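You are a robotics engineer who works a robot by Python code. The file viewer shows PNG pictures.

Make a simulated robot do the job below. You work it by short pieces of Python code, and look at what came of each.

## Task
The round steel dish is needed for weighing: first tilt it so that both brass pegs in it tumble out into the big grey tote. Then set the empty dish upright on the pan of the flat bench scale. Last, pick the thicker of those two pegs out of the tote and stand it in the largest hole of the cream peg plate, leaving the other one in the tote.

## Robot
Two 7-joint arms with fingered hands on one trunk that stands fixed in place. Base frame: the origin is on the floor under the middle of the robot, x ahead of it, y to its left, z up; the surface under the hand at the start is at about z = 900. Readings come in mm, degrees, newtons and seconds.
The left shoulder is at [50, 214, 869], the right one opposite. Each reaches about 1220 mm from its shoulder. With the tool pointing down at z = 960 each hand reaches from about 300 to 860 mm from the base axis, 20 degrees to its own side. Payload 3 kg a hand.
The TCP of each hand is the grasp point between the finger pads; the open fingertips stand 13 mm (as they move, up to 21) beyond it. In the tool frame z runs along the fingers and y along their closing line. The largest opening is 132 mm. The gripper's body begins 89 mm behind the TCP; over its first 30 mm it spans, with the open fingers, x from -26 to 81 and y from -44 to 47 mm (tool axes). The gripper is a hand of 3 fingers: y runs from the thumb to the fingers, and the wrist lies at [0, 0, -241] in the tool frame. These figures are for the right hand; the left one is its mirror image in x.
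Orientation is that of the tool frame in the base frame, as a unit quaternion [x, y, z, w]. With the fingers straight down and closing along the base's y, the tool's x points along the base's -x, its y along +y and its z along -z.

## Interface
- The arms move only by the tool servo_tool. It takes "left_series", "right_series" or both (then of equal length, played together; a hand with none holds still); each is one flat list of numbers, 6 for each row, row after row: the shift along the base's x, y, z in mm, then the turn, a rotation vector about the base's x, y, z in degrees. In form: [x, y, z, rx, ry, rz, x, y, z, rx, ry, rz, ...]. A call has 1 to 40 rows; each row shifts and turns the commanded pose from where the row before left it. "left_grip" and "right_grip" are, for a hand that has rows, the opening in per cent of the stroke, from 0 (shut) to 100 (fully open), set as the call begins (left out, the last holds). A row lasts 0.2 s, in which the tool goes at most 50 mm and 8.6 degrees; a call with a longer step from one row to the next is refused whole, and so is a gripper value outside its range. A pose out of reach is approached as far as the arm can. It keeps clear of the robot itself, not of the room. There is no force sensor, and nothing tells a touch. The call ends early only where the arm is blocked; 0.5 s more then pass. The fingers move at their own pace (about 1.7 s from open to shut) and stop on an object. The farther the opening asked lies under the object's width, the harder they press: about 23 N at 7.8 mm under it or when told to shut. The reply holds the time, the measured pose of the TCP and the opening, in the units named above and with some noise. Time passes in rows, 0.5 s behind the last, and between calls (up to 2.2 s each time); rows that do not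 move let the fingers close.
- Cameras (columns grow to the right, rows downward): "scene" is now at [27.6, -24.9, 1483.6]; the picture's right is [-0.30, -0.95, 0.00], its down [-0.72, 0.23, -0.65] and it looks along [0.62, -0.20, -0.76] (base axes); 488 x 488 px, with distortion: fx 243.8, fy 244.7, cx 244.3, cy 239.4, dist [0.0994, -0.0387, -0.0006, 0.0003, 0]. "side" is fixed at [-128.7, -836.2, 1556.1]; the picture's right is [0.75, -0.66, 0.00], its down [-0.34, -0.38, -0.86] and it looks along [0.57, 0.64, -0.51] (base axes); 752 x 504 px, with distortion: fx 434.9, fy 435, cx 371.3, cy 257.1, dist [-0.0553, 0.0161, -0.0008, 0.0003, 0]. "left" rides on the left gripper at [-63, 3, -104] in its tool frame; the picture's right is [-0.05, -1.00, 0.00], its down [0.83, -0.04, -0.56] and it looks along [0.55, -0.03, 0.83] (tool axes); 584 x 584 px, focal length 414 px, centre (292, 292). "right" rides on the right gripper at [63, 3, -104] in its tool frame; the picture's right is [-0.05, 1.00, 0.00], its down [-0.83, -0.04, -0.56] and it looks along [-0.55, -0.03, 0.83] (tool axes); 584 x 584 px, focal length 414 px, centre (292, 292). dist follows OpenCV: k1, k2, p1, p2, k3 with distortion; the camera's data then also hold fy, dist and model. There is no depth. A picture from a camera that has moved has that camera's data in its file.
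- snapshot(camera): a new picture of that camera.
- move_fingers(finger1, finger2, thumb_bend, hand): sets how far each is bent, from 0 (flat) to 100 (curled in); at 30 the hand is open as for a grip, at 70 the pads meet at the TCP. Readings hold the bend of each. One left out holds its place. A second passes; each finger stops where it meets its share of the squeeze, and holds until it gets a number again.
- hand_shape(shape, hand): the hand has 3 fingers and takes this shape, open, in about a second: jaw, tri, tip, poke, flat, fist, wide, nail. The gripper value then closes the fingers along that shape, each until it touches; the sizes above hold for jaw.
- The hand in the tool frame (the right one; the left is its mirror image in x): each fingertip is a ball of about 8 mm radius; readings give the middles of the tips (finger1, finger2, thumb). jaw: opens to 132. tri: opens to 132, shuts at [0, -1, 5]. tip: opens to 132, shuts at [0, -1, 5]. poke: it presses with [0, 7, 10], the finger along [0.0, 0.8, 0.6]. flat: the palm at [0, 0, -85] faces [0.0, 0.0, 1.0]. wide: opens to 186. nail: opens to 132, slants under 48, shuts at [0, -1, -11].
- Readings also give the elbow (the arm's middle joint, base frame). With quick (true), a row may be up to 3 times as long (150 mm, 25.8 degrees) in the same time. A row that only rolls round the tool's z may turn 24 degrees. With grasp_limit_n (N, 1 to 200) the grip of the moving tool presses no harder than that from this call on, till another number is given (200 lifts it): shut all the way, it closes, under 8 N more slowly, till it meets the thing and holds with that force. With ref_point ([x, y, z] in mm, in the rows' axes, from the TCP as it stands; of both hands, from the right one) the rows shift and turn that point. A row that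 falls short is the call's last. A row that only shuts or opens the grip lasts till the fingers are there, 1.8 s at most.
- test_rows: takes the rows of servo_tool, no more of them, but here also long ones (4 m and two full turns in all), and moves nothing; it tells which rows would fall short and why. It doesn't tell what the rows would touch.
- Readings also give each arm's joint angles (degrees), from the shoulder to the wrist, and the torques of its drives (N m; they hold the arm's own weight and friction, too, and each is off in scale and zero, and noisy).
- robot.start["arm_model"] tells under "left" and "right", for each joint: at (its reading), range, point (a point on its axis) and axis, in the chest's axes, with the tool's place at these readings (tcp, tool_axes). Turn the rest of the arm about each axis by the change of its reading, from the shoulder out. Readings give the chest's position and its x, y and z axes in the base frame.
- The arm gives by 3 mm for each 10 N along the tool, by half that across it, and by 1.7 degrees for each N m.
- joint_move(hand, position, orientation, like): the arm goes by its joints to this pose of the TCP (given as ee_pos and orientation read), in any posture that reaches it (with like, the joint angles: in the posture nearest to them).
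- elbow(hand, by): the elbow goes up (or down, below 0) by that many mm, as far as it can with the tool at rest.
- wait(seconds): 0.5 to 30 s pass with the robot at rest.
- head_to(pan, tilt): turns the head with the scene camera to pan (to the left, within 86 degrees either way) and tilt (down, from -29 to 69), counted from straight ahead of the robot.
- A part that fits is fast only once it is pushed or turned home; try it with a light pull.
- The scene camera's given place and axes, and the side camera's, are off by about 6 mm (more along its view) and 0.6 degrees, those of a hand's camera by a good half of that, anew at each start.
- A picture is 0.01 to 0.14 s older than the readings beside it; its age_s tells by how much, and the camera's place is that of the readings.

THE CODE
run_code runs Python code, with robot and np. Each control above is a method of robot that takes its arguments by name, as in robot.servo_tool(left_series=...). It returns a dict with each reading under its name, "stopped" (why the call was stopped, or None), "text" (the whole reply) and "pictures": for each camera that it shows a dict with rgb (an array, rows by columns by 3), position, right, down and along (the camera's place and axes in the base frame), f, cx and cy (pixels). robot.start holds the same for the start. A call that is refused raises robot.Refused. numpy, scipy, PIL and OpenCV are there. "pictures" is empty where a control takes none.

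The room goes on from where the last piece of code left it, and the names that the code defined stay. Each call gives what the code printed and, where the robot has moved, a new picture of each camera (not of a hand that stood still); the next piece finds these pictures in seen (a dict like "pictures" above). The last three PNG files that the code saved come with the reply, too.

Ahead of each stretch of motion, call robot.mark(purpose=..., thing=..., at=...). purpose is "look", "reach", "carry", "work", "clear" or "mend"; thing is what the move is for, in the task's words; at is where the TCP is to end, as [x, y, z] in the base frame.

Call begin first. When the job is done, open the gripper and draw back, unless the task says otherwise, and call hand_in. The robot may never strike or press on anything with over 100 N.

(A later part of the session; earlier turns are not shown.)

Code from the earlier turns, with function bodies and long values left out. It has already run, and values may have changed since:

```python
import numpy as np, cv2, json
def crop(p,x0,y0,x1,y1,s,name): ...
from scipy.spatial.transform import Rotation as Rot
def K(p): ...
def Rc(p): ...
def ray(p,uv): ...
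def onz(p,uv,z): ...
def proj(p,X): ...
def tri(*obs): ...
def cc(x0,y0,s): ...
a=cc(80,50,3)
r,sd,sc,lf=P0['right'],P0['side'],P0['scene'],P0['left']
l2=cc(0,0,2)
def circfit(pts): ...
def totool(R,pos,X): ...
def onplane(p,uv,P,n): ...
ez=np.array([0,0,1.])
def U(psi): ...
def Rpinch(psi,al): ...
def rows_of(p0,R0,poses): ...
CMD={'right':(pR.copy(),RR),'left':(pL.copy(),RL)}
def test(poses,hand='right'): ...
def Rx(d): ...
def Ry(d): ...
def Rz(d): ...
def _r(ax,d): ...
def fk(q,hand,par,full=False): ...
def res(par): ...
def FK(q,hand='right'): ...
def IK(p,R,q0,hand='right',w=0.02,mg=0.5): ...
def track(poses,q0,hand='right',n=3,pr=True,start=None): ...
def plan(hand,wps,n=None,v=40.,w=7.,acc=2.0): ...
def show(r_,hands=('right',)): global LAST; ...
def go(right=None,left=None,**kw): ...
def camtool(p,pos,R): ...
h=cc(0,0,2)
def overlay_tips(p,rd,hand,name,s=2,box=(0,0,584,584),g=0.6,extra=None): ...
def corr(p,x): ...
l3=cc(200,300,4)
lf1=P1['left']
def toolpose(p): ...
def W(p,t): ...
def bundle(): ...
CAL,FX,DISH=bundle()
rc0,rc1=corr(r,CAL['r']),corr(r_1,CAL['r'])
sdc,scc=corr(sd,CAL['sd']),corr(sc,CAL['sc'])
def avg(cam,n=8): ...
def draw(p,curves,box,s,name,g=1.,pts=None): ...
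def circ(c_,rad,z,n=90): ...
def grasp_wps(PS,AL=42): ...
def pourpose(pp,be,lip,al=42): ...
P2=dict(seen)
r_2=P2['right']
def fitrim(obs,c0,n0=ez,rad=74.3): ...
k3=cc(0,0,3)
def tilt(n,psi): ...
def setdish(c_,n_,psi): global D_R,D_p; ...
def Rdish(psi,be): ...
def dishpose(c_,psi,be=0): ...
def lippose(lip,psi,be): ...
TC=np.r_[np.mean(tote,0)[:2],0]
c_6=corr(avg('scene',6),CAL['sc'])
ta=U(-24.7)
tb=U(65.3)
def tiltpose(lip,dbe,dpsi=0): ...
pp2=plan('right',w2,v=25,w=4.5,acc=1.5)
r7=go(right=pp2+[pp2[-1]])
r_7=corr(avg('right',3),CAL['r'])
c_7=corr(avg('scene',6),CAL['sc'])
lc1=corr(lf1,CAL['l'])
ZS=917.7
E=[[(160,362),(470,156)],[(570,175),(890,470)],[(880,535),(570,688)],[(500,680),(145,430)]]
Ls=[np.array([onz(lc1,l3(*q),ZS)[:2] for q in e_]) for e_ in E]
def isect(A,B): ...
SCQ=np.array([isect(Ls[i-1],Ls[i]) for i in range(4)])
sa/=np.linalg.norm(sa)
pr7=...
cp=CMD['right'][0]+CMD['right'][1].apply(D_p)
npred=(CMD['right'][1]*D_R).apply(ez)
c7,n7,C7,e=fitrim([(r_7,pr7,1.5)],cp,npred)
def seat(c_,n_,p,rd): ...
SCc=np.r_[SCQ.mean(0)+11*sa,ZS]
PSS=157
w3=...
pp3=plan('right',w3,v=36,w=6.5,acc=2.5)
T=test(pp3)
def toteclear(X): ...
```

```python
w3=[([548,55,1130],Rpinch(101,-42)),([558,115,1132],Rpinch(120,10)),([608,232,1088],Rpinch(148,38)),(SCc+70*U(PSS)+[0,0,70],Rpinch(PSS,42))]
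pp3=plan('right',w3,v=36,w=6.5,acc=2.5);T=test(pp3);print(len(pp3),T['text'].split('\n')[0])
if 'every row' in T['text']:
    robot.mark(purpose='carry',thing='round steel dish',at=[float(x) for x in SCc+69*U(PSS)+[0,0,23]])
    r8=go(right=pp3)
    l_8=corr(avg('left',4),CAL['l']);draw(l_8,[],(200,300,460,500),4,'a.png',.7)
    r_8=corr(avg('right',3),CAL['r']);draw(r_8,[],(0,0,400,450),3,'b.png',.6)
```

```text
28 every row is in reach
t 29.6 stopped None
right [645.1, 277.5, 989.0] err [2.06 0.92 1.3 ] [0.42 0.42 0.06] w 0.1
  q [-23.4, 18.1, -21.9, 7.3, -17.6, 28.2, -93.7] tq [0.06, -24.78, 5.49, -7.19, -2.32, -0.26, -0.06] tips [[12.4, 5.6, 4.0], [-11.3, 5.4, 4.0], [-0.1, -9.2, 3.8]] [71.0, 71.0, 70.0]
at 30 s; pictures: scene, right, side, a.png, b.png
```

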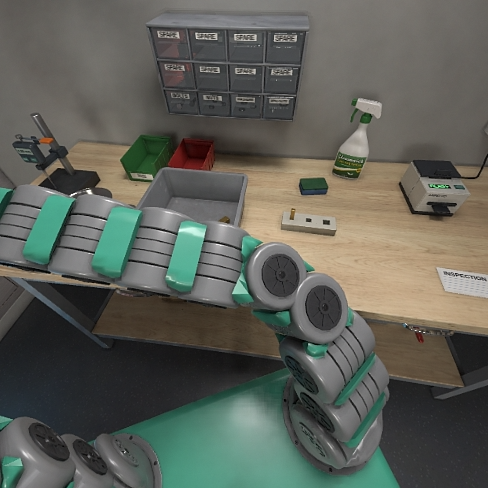

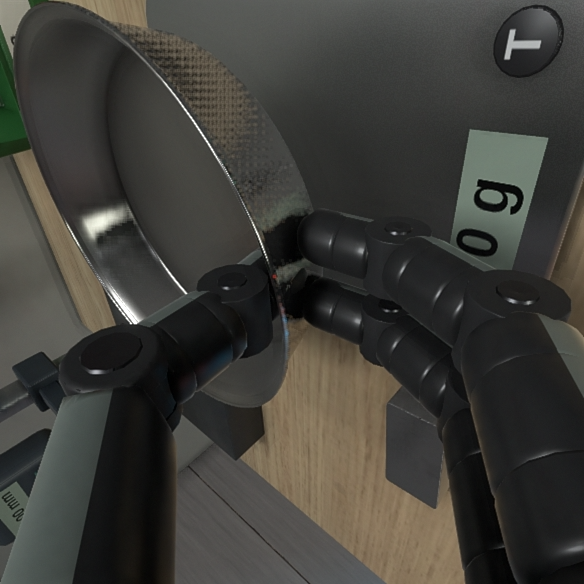

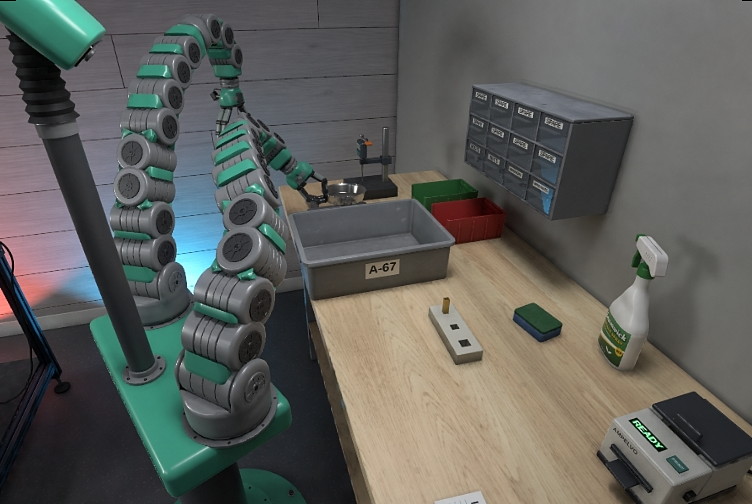

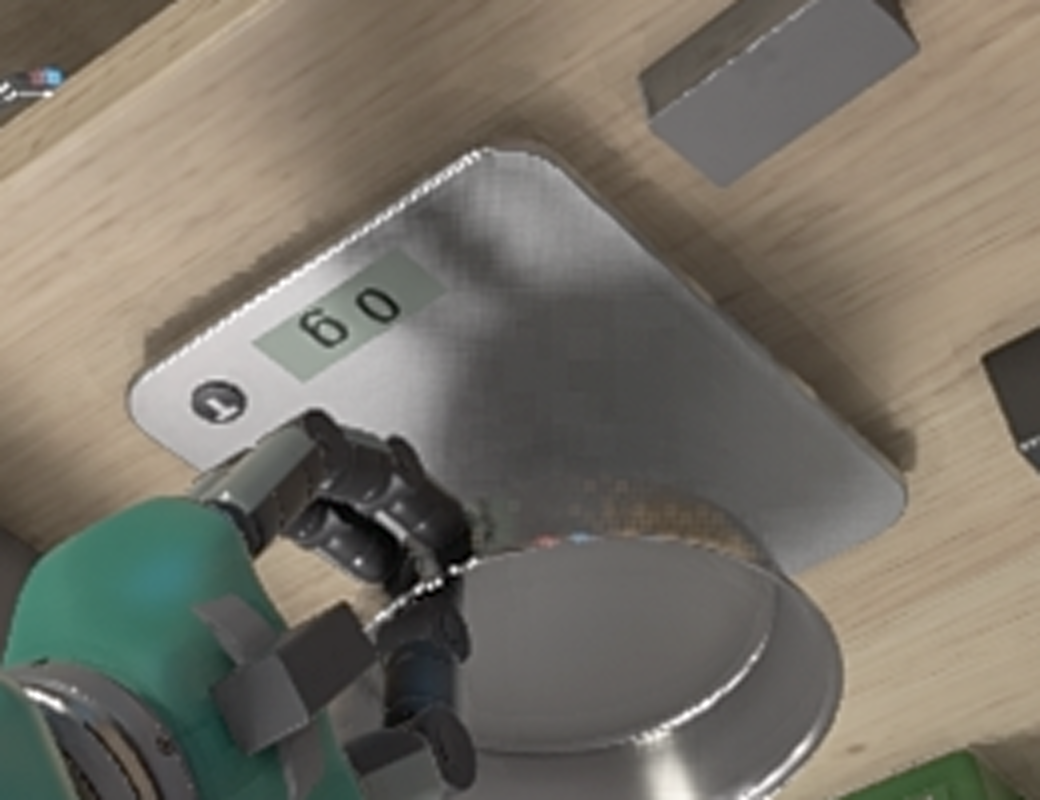

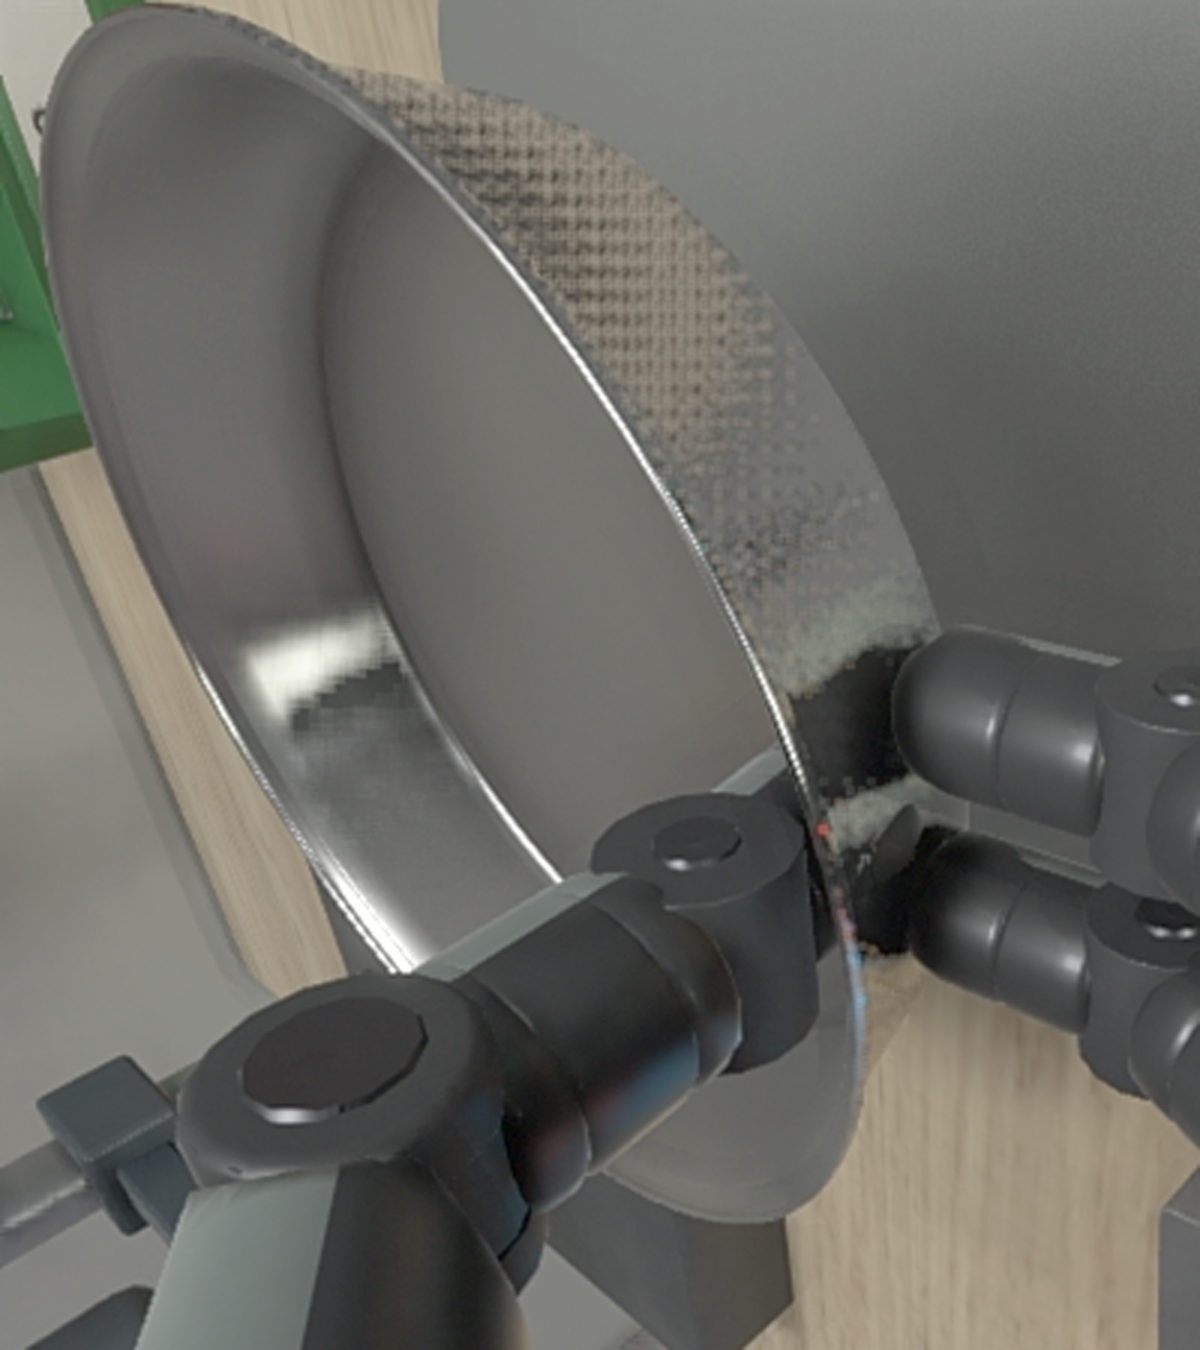

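```python
P8=dict(seen)
pr8=[k3(*q) for q in [(140,5),(75,42),(41,160),(58,320),(115,500),(190,665),(270,805),(380,955),(610,1178),(690,1215),(760,1222),(825,1185),(860,1090),(862,990),(830,850),(770,690),(680,510),(560,335),(440,185),(330,75),(230,15)]]
pl8=[l3(*q) for q in [(372,620),(430,580),(520,546),(620,536),(720,548),(800,590),(842,660),(828,735),(775,798)]]
c8,n8,C8,e=fitrim([(r_8,pr8,1.5)],SCc+[0,0,88]);print(c8,n8,e,tilt(n8,PSS));seat(c8,n8,r_8,r8)
c8b,n8b,_,e=fitrim([(r_8,pr8,1.5),(l_8,pl8,1.5)],SCc+[0,0,88]);print(c8b,n8b,e,tilt(n8b,PSS))
print('T',tri((r_8,(529,41)),(lc1,l3(218,401)),(corr(lf,CAL['l']),l2(533,119))),onz(r_8,(529,41),ZS))
print('d1',tri((r_8,(548,137)),(lc1,l3(251,342)),(corr(lf,CAL['l']),l2(459,117))),onz(r_8,(548,137),ZS))
print('d2',tri((r_8,(469,129)),(lc1,l3(302,382)),(corr(lf,CAL['l']),l2(482,49))),onz(r_8,(469,129),ZS))
```

```text
[ 708.42  253.43 1003.72] [0.04 0.06 1.  ] 0.6174706869477811 (np.float64(0.5743666148632748), np.float64(-3.9875319783970897))
tips in dish frame (radius,depth) [(68.3, -22.6), (66.8, -20.7), (55.7, -11.7)] n in tool [-0.07 -0.67 -0.73]
[ 708.28  253.41 1003.79] [0.04 0.06 1.  ] 0.6548758756706257 (np.float64(0.6117527642614197), np.float64(-3.967872536249342))
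T (array([597.25, 236.47, 918.76]), [0.9, 0.7, 0.4]) [598.33 236.91 917.7 ]
d1 (array([596.66, 263.78, 917.72]), [1.0, 0.5, 0.8]) [597.4  264.51 917.7 ]
d2 (array([617.98, 254.79, 918.59]), [1.3, 0.9, 0.7]) [619.68 255.38 917.7 ]
at 30 s; pictures: none, as the robot has not moved
```

```python
setdish(c8b,n8b,PSS)
psd=np.degrees(np.arctan2(*((CMD['right'][1]*D_R).apply([1,0,0])[[1,0]])));print(psd)
tgt=np.r_[SCc[:2],958.2]
pp4=plan('right',[dishpose(tgt+[0,0,16],psd),dishpose(tgt,psd)],v=9,w=2,acc=2)
print(len(pp4))
robot.mark(purpose='carry',thing='round steel dish',at=[float(x) for x in pp4[-1][0]])
r9=go(right=pp4)
l_9=corr(avg('left',4),CAL['l']);draw(l_9,[circ(tgt,74.3,959)],(200,300,460,500),4,'a.png',.7)
r_9=corr(avg('right',3),CAL['r']);draw(r_9,[circ(tgt,74.3,959)],(0,0,584,584),2,'b.png',.6)
```

```text
159.47959395698996
8
t 31.5 stopped None
right [643.6, 273.9, 942.4] err [0.74 0.49 1.27] [0.08 0.12 0.04] w 0.1
  q [-22.9, 17.1, -23.7, 10.6, -15.8, 23.7, -86.4] tq [0.23, -22.58, 4.94, -6.19, -1.95, -0.34, -0.06] tips [[11.3, 5.9, 3.6], [-11.3, 5.4, 4.0], [-0.5, -7.7, 4.0]] [71.0, 71.0, 70.0]
at 32 s; pictures: scene, right, side, a.png, b.png
```

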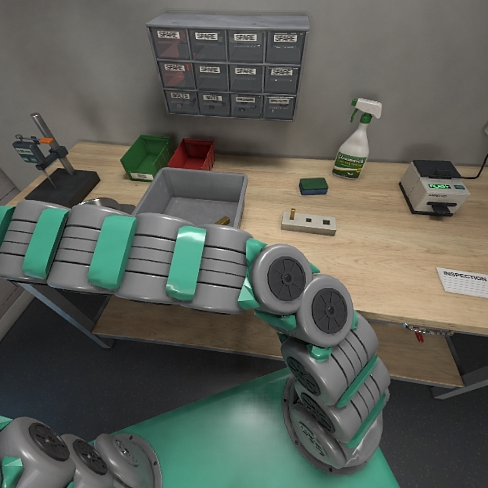

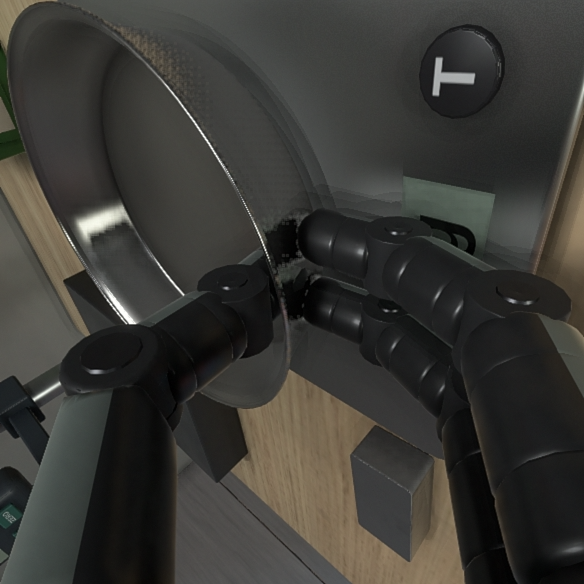

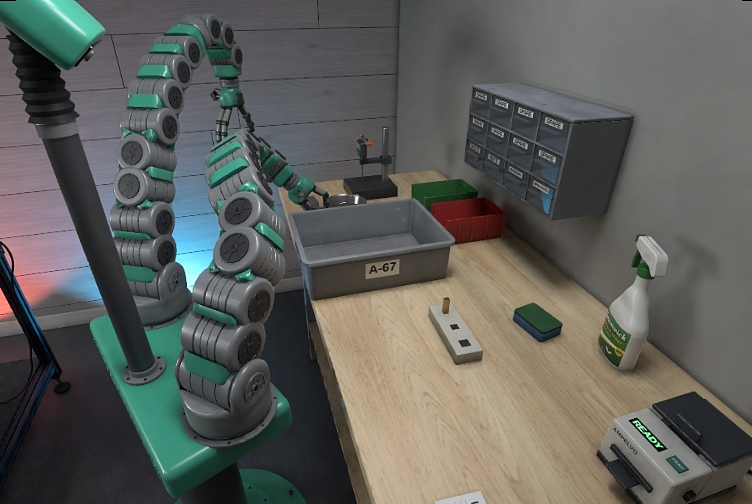

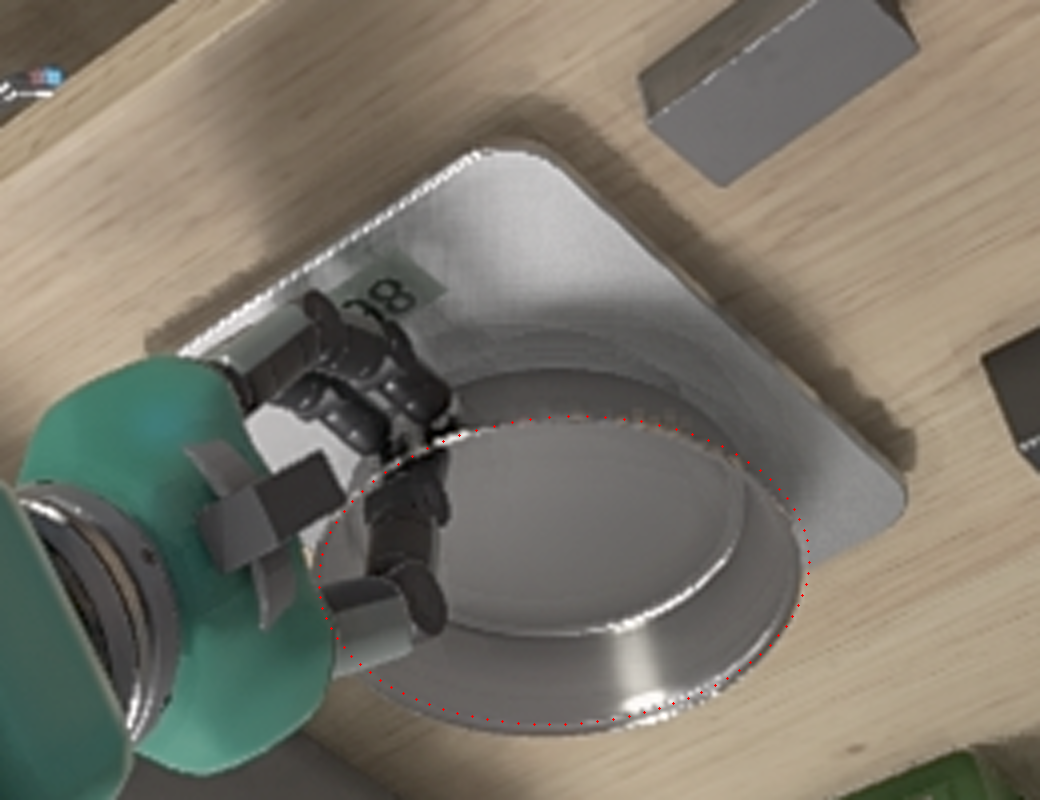

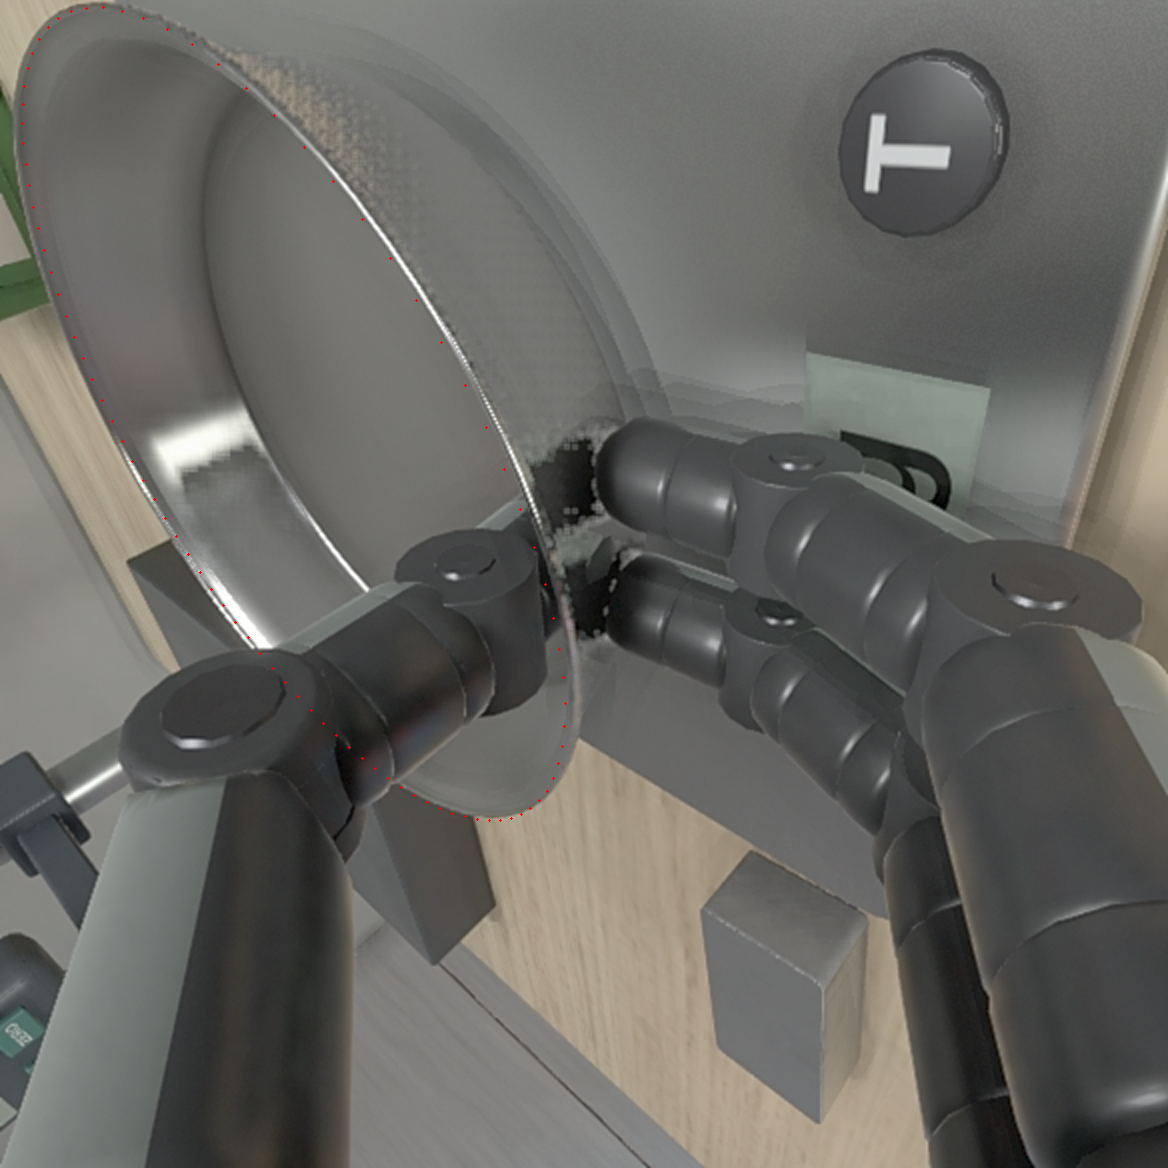

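```python
P9=dict(seen)
def Rpeg(adir,th):
    """tool for a peg lying with its top end toward adir; the hand leans th toward that end"""
    a_=U(adir);t=np.radians(th);z=-np.cos(t)*ez-np.sin(t)*a_;x=np.cos(t)*a_-np.sin(t)*ez
    return Rot.from_matrix(np.c_[x,np.cross(z,x),z])
def Rins(hd,th):
    h_=U(hd);t=np.radians(th);z=np.cos(t)*h_-np.sin(t)*ez;x=np.cos(t)*ez+np.sin(t)*h_
    return Rot.from_matrix(np.c_[x,np.cross(z,x),z])
HOLE=FX['hole'].copy();PEG=np.array([593.1,-121.7,912.5]);AD=117
for th in (12,17):
    gp=PEG+11*U(AD)+[0,0,6]
    seq=[(CMD['right'][0]+[-15,6,40],CMD['right'][1]),([600,230,1080],Rpinch(140,28)),([570,60,1090],Rpinch(85,10)),(gp-Rpeg(AD,th).apply([0,0,85]),Rpeg(AD,th)),(gp,Rpeg(AD,th)),
     (gp+[-10,20,160],Rpeg(AD,th)),([520,-300,1090],Rins(85,60)),(HOLE+[0,0,90],Rins(62,th)),(HOLE+[0,0,20],Rins(62,th))]
    print(th,test(seq)['text'].split('\n')[0]);o=track(seq,r9['right_joint angles'],n=4)
print(FK(o[-1][0])[2])
print('printer',[onz(corr(P2['scene'],CAL['sc']),q,900) for q in [(399,184),(411,213),(455,217)]],'paper',[onz(corr(P2['scene'],CAL['sc']),q,900) for q in [(435,267),(444,292)]],'bottle',onz(scc,(347,176),900))
```

```text
12 every row is in reach
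[628. 279. 981.] [-24.9  16.2 -22.8  10.3 -14.6  25.  -88.4] 0.0
[ 600  230 1080] [-33.5  17.3 -11.5   4.4 -14.8  36.1 -92.8] 0.0
[ 570   60 1090] [-23.3  11.7  -5.7  11.    1.2  35.4 -55.3] 0.0
[ 580.  -96. 1002.] [ -9.    7.1  -9.9  21.4   7.1  23.3 -12.5] 0.0
[ 588. -112.  918.] [ -8.5   8.6 -10.5  23.8   8.4  18.7 -13.3] 0.0
[ 578.  -92. 1078.] [ -8.4   6.5  -9.   18.4   5.2  27.9 -12.5] 0.0
[ 520 -300 1090] [ 21.1   5.9   7.   20.2  14.8  30.5 -20.2] 0.0
[ 484. -444. 1019.] [ 42.6  13.1  22.7  21.6  26.2  32.3 -39.6] 0.0
[ 484. -444.  949.] [ 41.9  15.4  23.7  21.7  24.5  31.2 -46.4] 0.0
17 every row is in reach
[628. 279. 981.] [-24.9  16.2 -22.8  10.3 -14.6  25.  -88.4] 0.0
[ 600  230 1080] [-33.5  17.3 -11.5   4.4 -14.8  36.1 -92.8] 0.0
[ 570   60 1090] [-23.3  11.7  -5.7  11.    1.2  35.4 -55.3] 0.0
[ 577.  -90. 1000.] [-10.6   6.9 -12.3  21.8   6.4  22.8  -9.1] 0.0
[ 588. -112.  918.] [ -9.6   8.5 -12.9  24.    7.6  18.2  -9.7] 0.0
[ 578.  -92. 1078.] [ -9.2   6.2 -10.9  18.7   3.9  27.4 -10.4] 0.0
[ 520 -300 1090] [ 21.4   5.9   6.8  20.2  15.2  30.5 -20.4] 0.0
[ 484. -444. 1019.] [ 42.9  12.2  21.4  21.7  24.8  31.4 -37.9] 0.0
[ 484. -444.  949.] [ 42.4  14.4  22.5  22.1  22.9  29.9 -44.6] 0.0
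[[  50.   -213.75  952.9 ]
 [  63.92 -226.48 1026.27]
 [  90.9  -251.15 1092.63]
 [ 129.22 -286.18 1147.79]
 [ 145.08 -339.93 1198.77]
 [ 136.09 -404.23 1237.81]
 [ 143.09 -477.81 1254.42]
 [ 165.06 -549.84 1246.15]
 [ 198.75 -609.71 1214.23]
 [ 239.25 -648.65 1163.29]
 [ 274.18 -682.23 1119.36]
 [ 326.18 -683.94 1064.26]
 [ 375.82 -648.01 1019.68]
 [ 402.76 -597.34 1002.14]
 [ 484.16 -444.26  949.13]]
printer [array([ 604.15, -825.13,  900.  ]), array([ 457.88, -753.06,  900.  ]), array([ 399.16, -869.54,  900.  ])] paper [array([ 256.93, -656.53,  900.  ]), array([ 187.72, -616.98,  900.  ])] bottle [ 712.57 -673.28  900.  ]
at 32 s; pictures: scene, side
```

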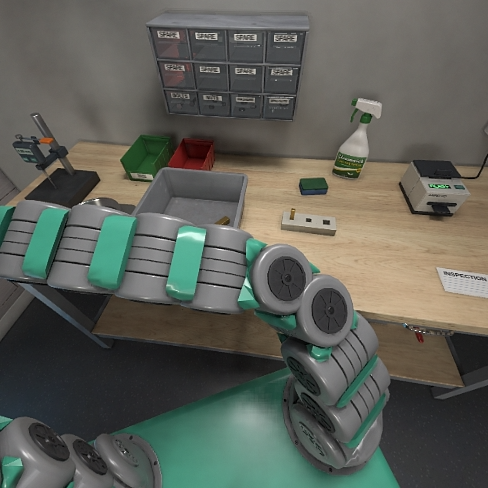

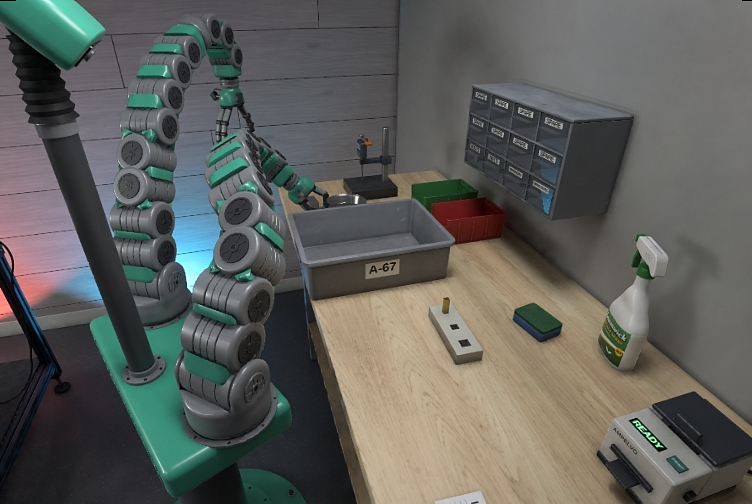

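```python
p0,R0=CMD['right'];wd=np.sin(np.radians(22))*U(psd)+np.cos(np.radians(22))*ez
pw=p0+42*wd
robot.mark(purpose='clear',thing='round steel dish',at=[float(x) for x in pw])
r10=go(right=[(p0,R0),(p0,R0)]+plan('right',[(pw,R0)],n=4,acc=1.5),right_grip=12)
l_10=corr(avg('left',3),CAL['l']);draw(l_10,[circ(tgt,74.3,959)],(200,300,460,500),4,'a.png',.7)
```

```text
t 33.9 stopped None
right [629.6, 280.2, 982.3] err [1.47 1.27 2.23] [0.04 0.1  0.1 ] w 15.7
  q [-24.2, 16.2, -23.2, 10.0, -14.2, 25.1, -88.7] tq [0.75, -18.19, 5.23, -2.56, -1.54, -0.25, -0.05] tips [[11.8, 15.5, 4.6], [-12.4, 16.8, 5.3], [0.2, -16.9, 3.4]] [65.0, 65.0, 65.0]
at 34 s; pictures: scene, right, side, a.png
```

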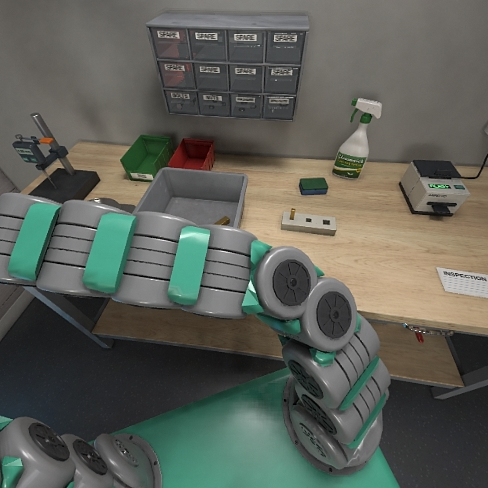

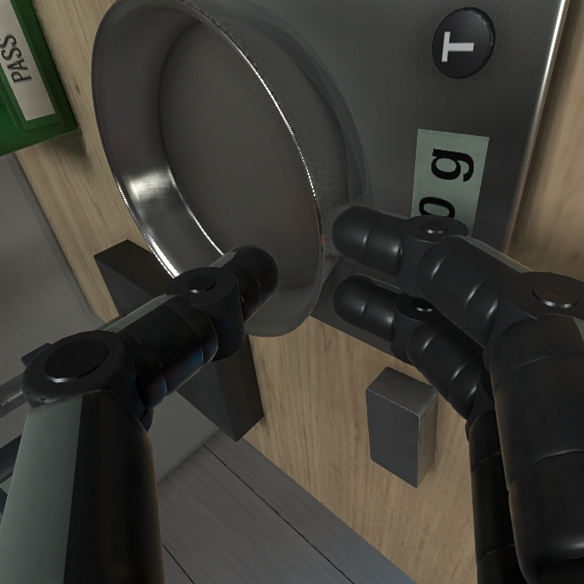

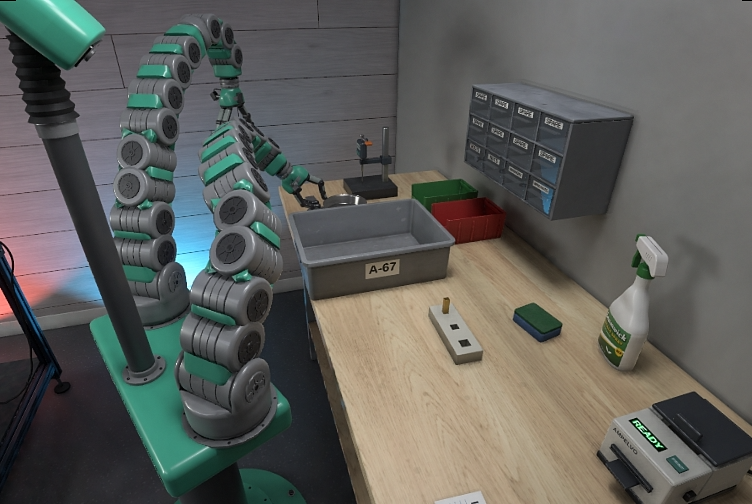

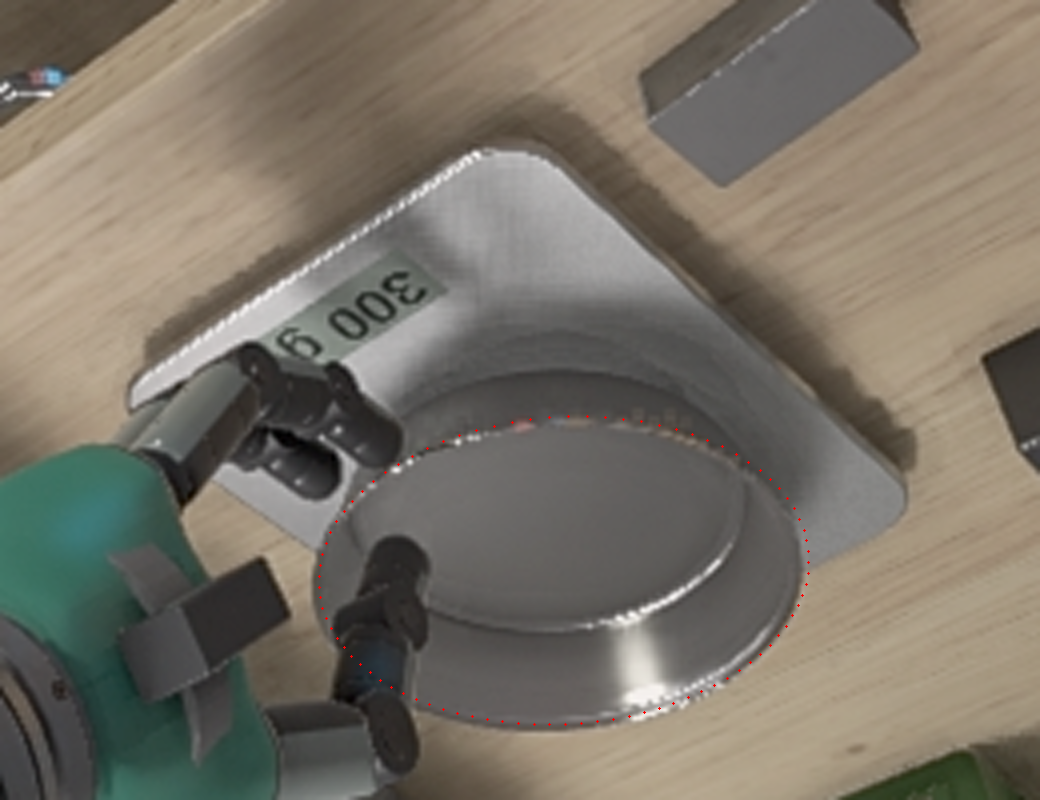

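```python
TH=14;Rp=Rpeg(AD,TH);gp=PEG+11*U(AD)+[0,0,6];pre=gp-Rp.apply([0,0,62])
w5=[([605,240,1065],Rpinch(143,31)),([585,130,1092],Rpinch(108,16)),([574,-30,1065],Rot.from_euler('z',25,degrees=True)*Rpeg(AD,9)),(pre+[-3,8,35],Rot.from_euler('z',4,degrees=True)*Rp),(pre,Rp)]
pp5=plan('right',w5,v=40,w=7,acc=2.5);T=test(pp5);print(len(pp5),T['text'].split('\n')[0])
def handpts(op):
    g=op/2+8;pts=[]
    for x,sgn in((12,1),(-12,1),(0,-1)):
        for y,z,rr in((g,5,9),(g+13,-13,10),(46+(g-24)*.5,-44,12),(34,-85,13)):pts.append((x,sgn*y,z,rr))
    for x in(-26,26):
        for y in(-44,47):pts+=[(x,y,-89,2),(x,y,-135,2)]
    pts+=[(70,3,-108,18),(-38,0,-130,12),(0,0,-180,45),(0,0,-241,58)]
    return np.array(pts,float)
def toteclear2(p,R,op=38):
    H=handpts(op);X=p+R.apply(H[:,:3]);d=X-TC
    dd=np.maximum(np.abs(d@tb)-140,np.abs(d@ta)-192)
    return np.min(np.hypot(np.maximum(np.abs(dd)-9,0),np.maximum(X[:,2]-1017,0))-H[:,3])
print([round(toteclear2(*x)) for x in pp5],toteclear2(gp,Rp))
if 'every row' in T['text'] and min(toteclear2(*x) for x in pp5)>12:
    robot.mark(purpose='reach',thing='thicker brass peg',at=[float(x) for x in gp])
    r11=go(right=pp5,right_grip=29)
    r_11=corr(avg('right',4),CAL['r']);draw(r_11,[],(100,20,450,370),3,'a.png',.7)
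```

```text
23 every row is in reach
[69, 81, 108, 97, 86, 75, 66, 59, 56, 54, 53, 53, 55, 60, 69, 79, 88, 96, 76, 53, 36, 31, 29] 19.540934980379987
t 38.9 stopped None
right [581.7, -97.4, 980.5] err [0.4  1.13 1.84] [ 0.14 -0.07  0.38] w 38.0
  q [-17.2, 7.6, -3.4, 22.6, -8.2, 21.7, -4.0] tq [0.05, -15.07, -0.1, -3.38, -0.48, 0.03, -0.07] tips [[12.1, 27.3, 5.5], [-12.3, 26.7, 4.6], [0.0, -28.2, 3.9]] [58.0, 59.0, 59.0]
at 39 s; pictures: scene, right, side, a.png
```

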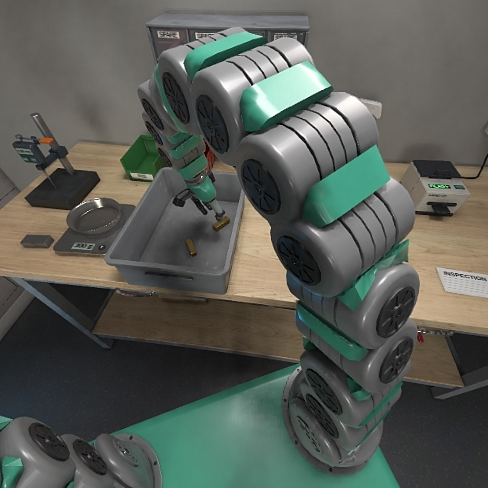

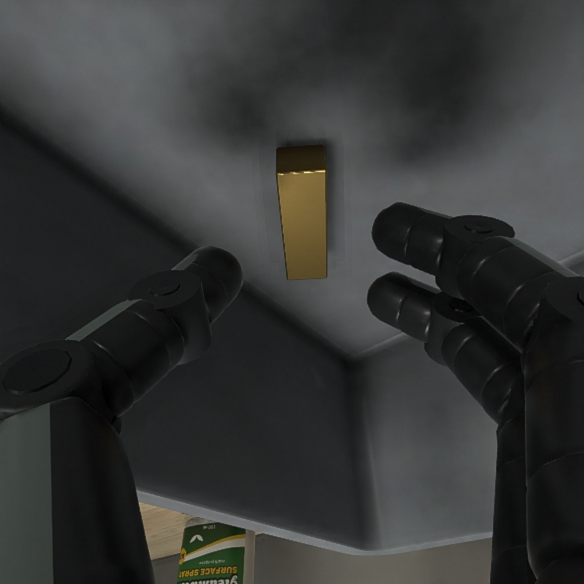

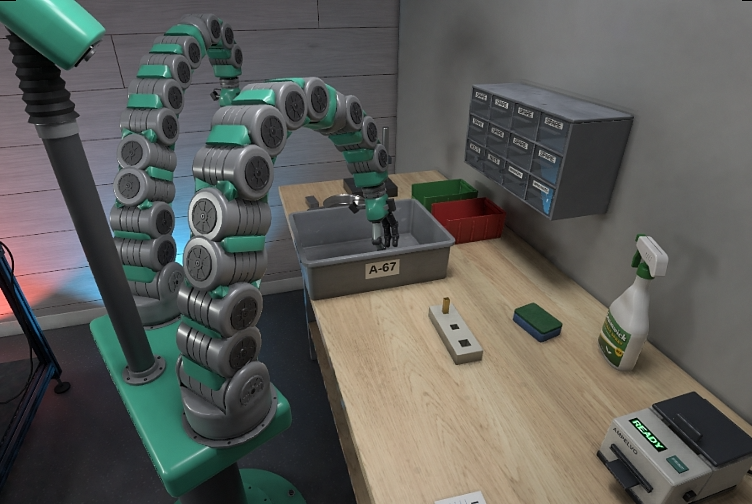

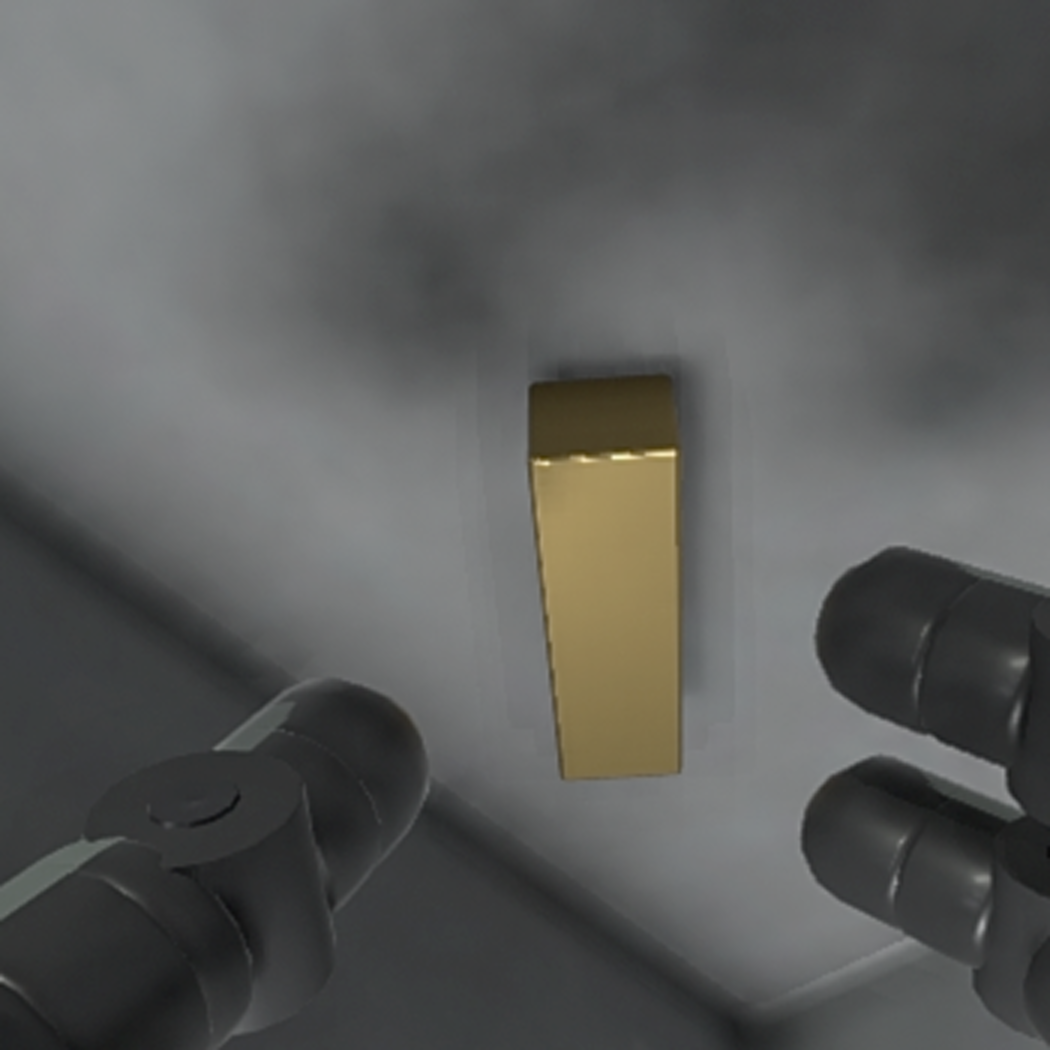

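```python
P11=dict(seen)
rc2=corr(r_2,CAL['r'])
print('top corners',tri((rc1,h(184,540)),(rc0,a(308,363)),(rc2,h(247,538))),tri((rc1,h(103,502)),(rc0,a(253,375)),(rc2,h(198,501))),tri((rc1,h(187,610)),(rc0,a(327,420)),(rc2,h(271,616))))
print('bot corners',tri((rc1,h(356,418)),(rc0,a(344,316)),(rc2,h(486,432))),tri((rc1,h(296,391)),(rc0,a(297,323)),(rc2,h(434,409))))
k3b=cc(100,20,3)
top=[k3b(*q) for q in [(529,460),(680,452),(682,773),(561,780)]];bot=[k3b(*q) for q in [(529,382),(672,373)]]
c_11=corr(avg('scene',6),CAL['sc']);draw(c_11,[],(175,195,245,265),14,'a.png',.7)
for zt in (919,922,925):
    Q=np.array([onz(r_11,q,zt) for q in top]);print(zt,Q.mean(0),np.linalg.norm(Q-np.roll(Q,1,0),axis=1),np.degrees(np.arctan2(*(Q[0]+Q[1]-Q[2]-Q[3])[[1,0]])))
    B=[onplane(r_11,q,Q[0],U(117)) for q in bot];print('   ',B)
k10=cc(150,160,10)
print([tri((r_11,t_),(c_6,k10(*q))) for t_,q in zip(top,[(662,680),(623,652),(762,562),(798,590)])])
print(toolpose(r_11)[0],toolpose(P11['right'])[0],CMD['right'][0],FK(r11['right_joint angles'])[0])
```

```text
top corners (array([ 349.36, -526.07,  973.64]), [0.1, 0.1, 0.2]) (array([ 343.4 , -543.8 ,  973.12]), [0.6, 0.2, 0.7]) (array([ 367.2 , -533.04,  973.06]), [0.1, 0.4, 0.4])
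bot corners (array([ 350.46, -527.31,  913.33]), [0.1, 0.6, 0.4]) (array([ 344.  , -542.78,  914.3 ]), [0.5, 0.3, 0.6])
919 [ 597.68 -124.96  919.  ] [60.21 19.65 59.9  20.09] 118.17475896527031
    [array([ 574.63, -103.08,  898.86]), array([592.64, -93.9 , 898.3 ])]
922 [ 596.5  -122.78  922.  ] [58.95 19.24 58.64 19.66] 118.17475896527027
    [array([ 573.93, -101.36,  902.29]), array([591.56, -92.37, 901.74])]
925 [ 595.32 -120.6   925.  ] [57.69 18.83 57.39 19.24] 118.17475896527021
    [array([573.24, -99.64, 905.71]), array([590.49, -90.84, 905.17])]
[(array([ 573.7 , -100.64,  921.63]), [0.8, 0.8]), (array([590.78, -91.79, 920.95]), [1.2, 1.2]), (array([ 619.66, -145.41,  919.47]), [0.8, 0.8]), (array([ 601.32, -153.16,  921.17]), [0.9, 0.9])]
[579.08 -98.4  976.57] [582.91 -97.97 977.62] [581.3  -98.53 978.66] [581.37 -97.65 979.32]
at 39 s; pictures: a.png
```

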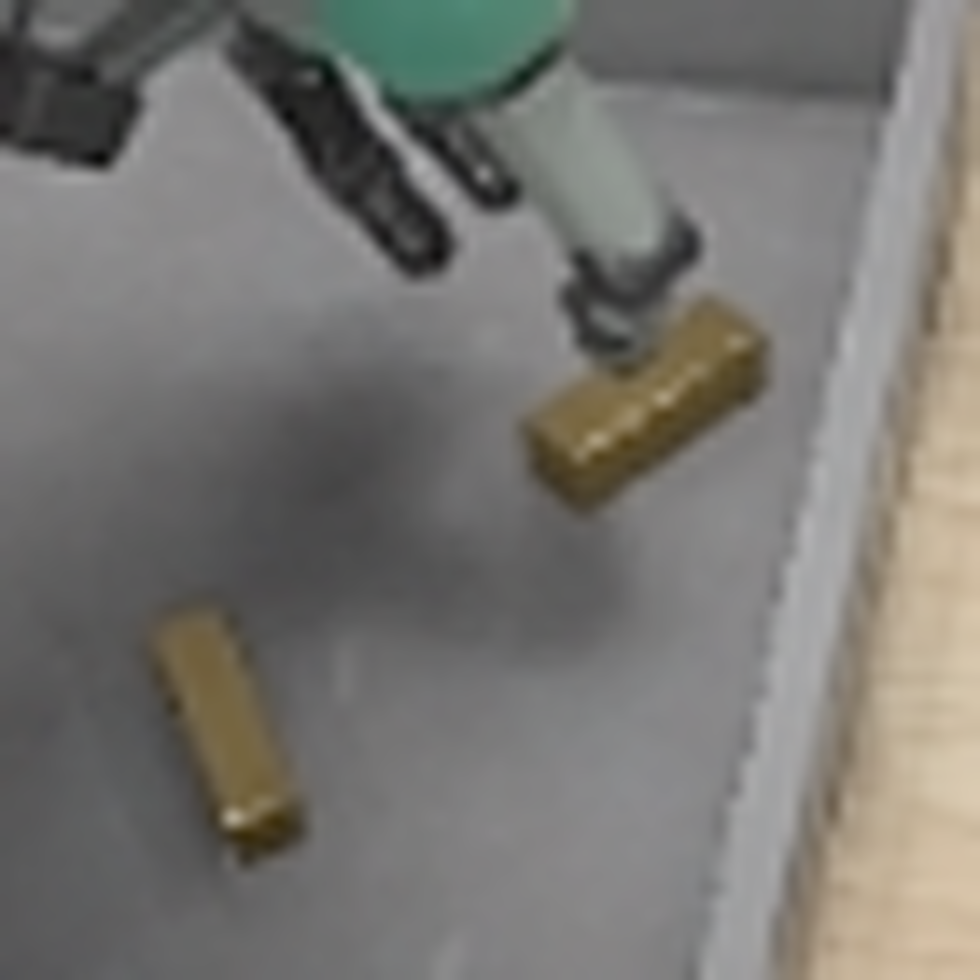

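```python
AD=118.2;TH=13;Rp=Rpeg(AD,TH)
off=toolpose(P11['right'])[0]-CMD['right'][0]
dR=toolpose(P11['right'])[1]*CMD['right'][1].inv();print(off,dR.as_rotvec(degrees=True))
gp=np.array([596.6,-123.0,920.0])+12.5*U(AD)+Rp.apply([0,0.4,0])-off;Rpc=dR.inv()*Rp
robot.mark(purpose='reach',thing='thicker brass peg',at=[float(x) for x in gp])
r12=go(right=plan('right',[(gp,Rpc)],n=6,acc=2))
r_12=corr(avg('right',4),CAL['r']);draw(r_12,[],(150,100,450,400),4,'a.png',.6)
print(toolpose(robot.snapshot(camera='right')['pictures']['right'])[0]-CMD['right'][0])
```

```text
[ 1.62  0.56 -1.04] [0.15 0.02 0.19]
t 40.6 stopped None
right [590.5, -111.7, 923.1] err [1.07 0.66 2.06] [ 0.1   0.04 -0.18] w 38.0
  q [-15.6, 8.8, -3.1, 23.9, -8.9, 18.6, -4.4] tq [0.66, -16.29, -0.49, -2.73, -0.42, 0.0, -0.02] tips [[12.1, 27.3, 5.5], [-12.3, 26.7, 4.6], [0.0, -28.2, 3.9]] [58.0, 59.0, 59.0]
[2.14 1.17 0.54]
at 41 s; pictures: scene, right, side, a.png
```

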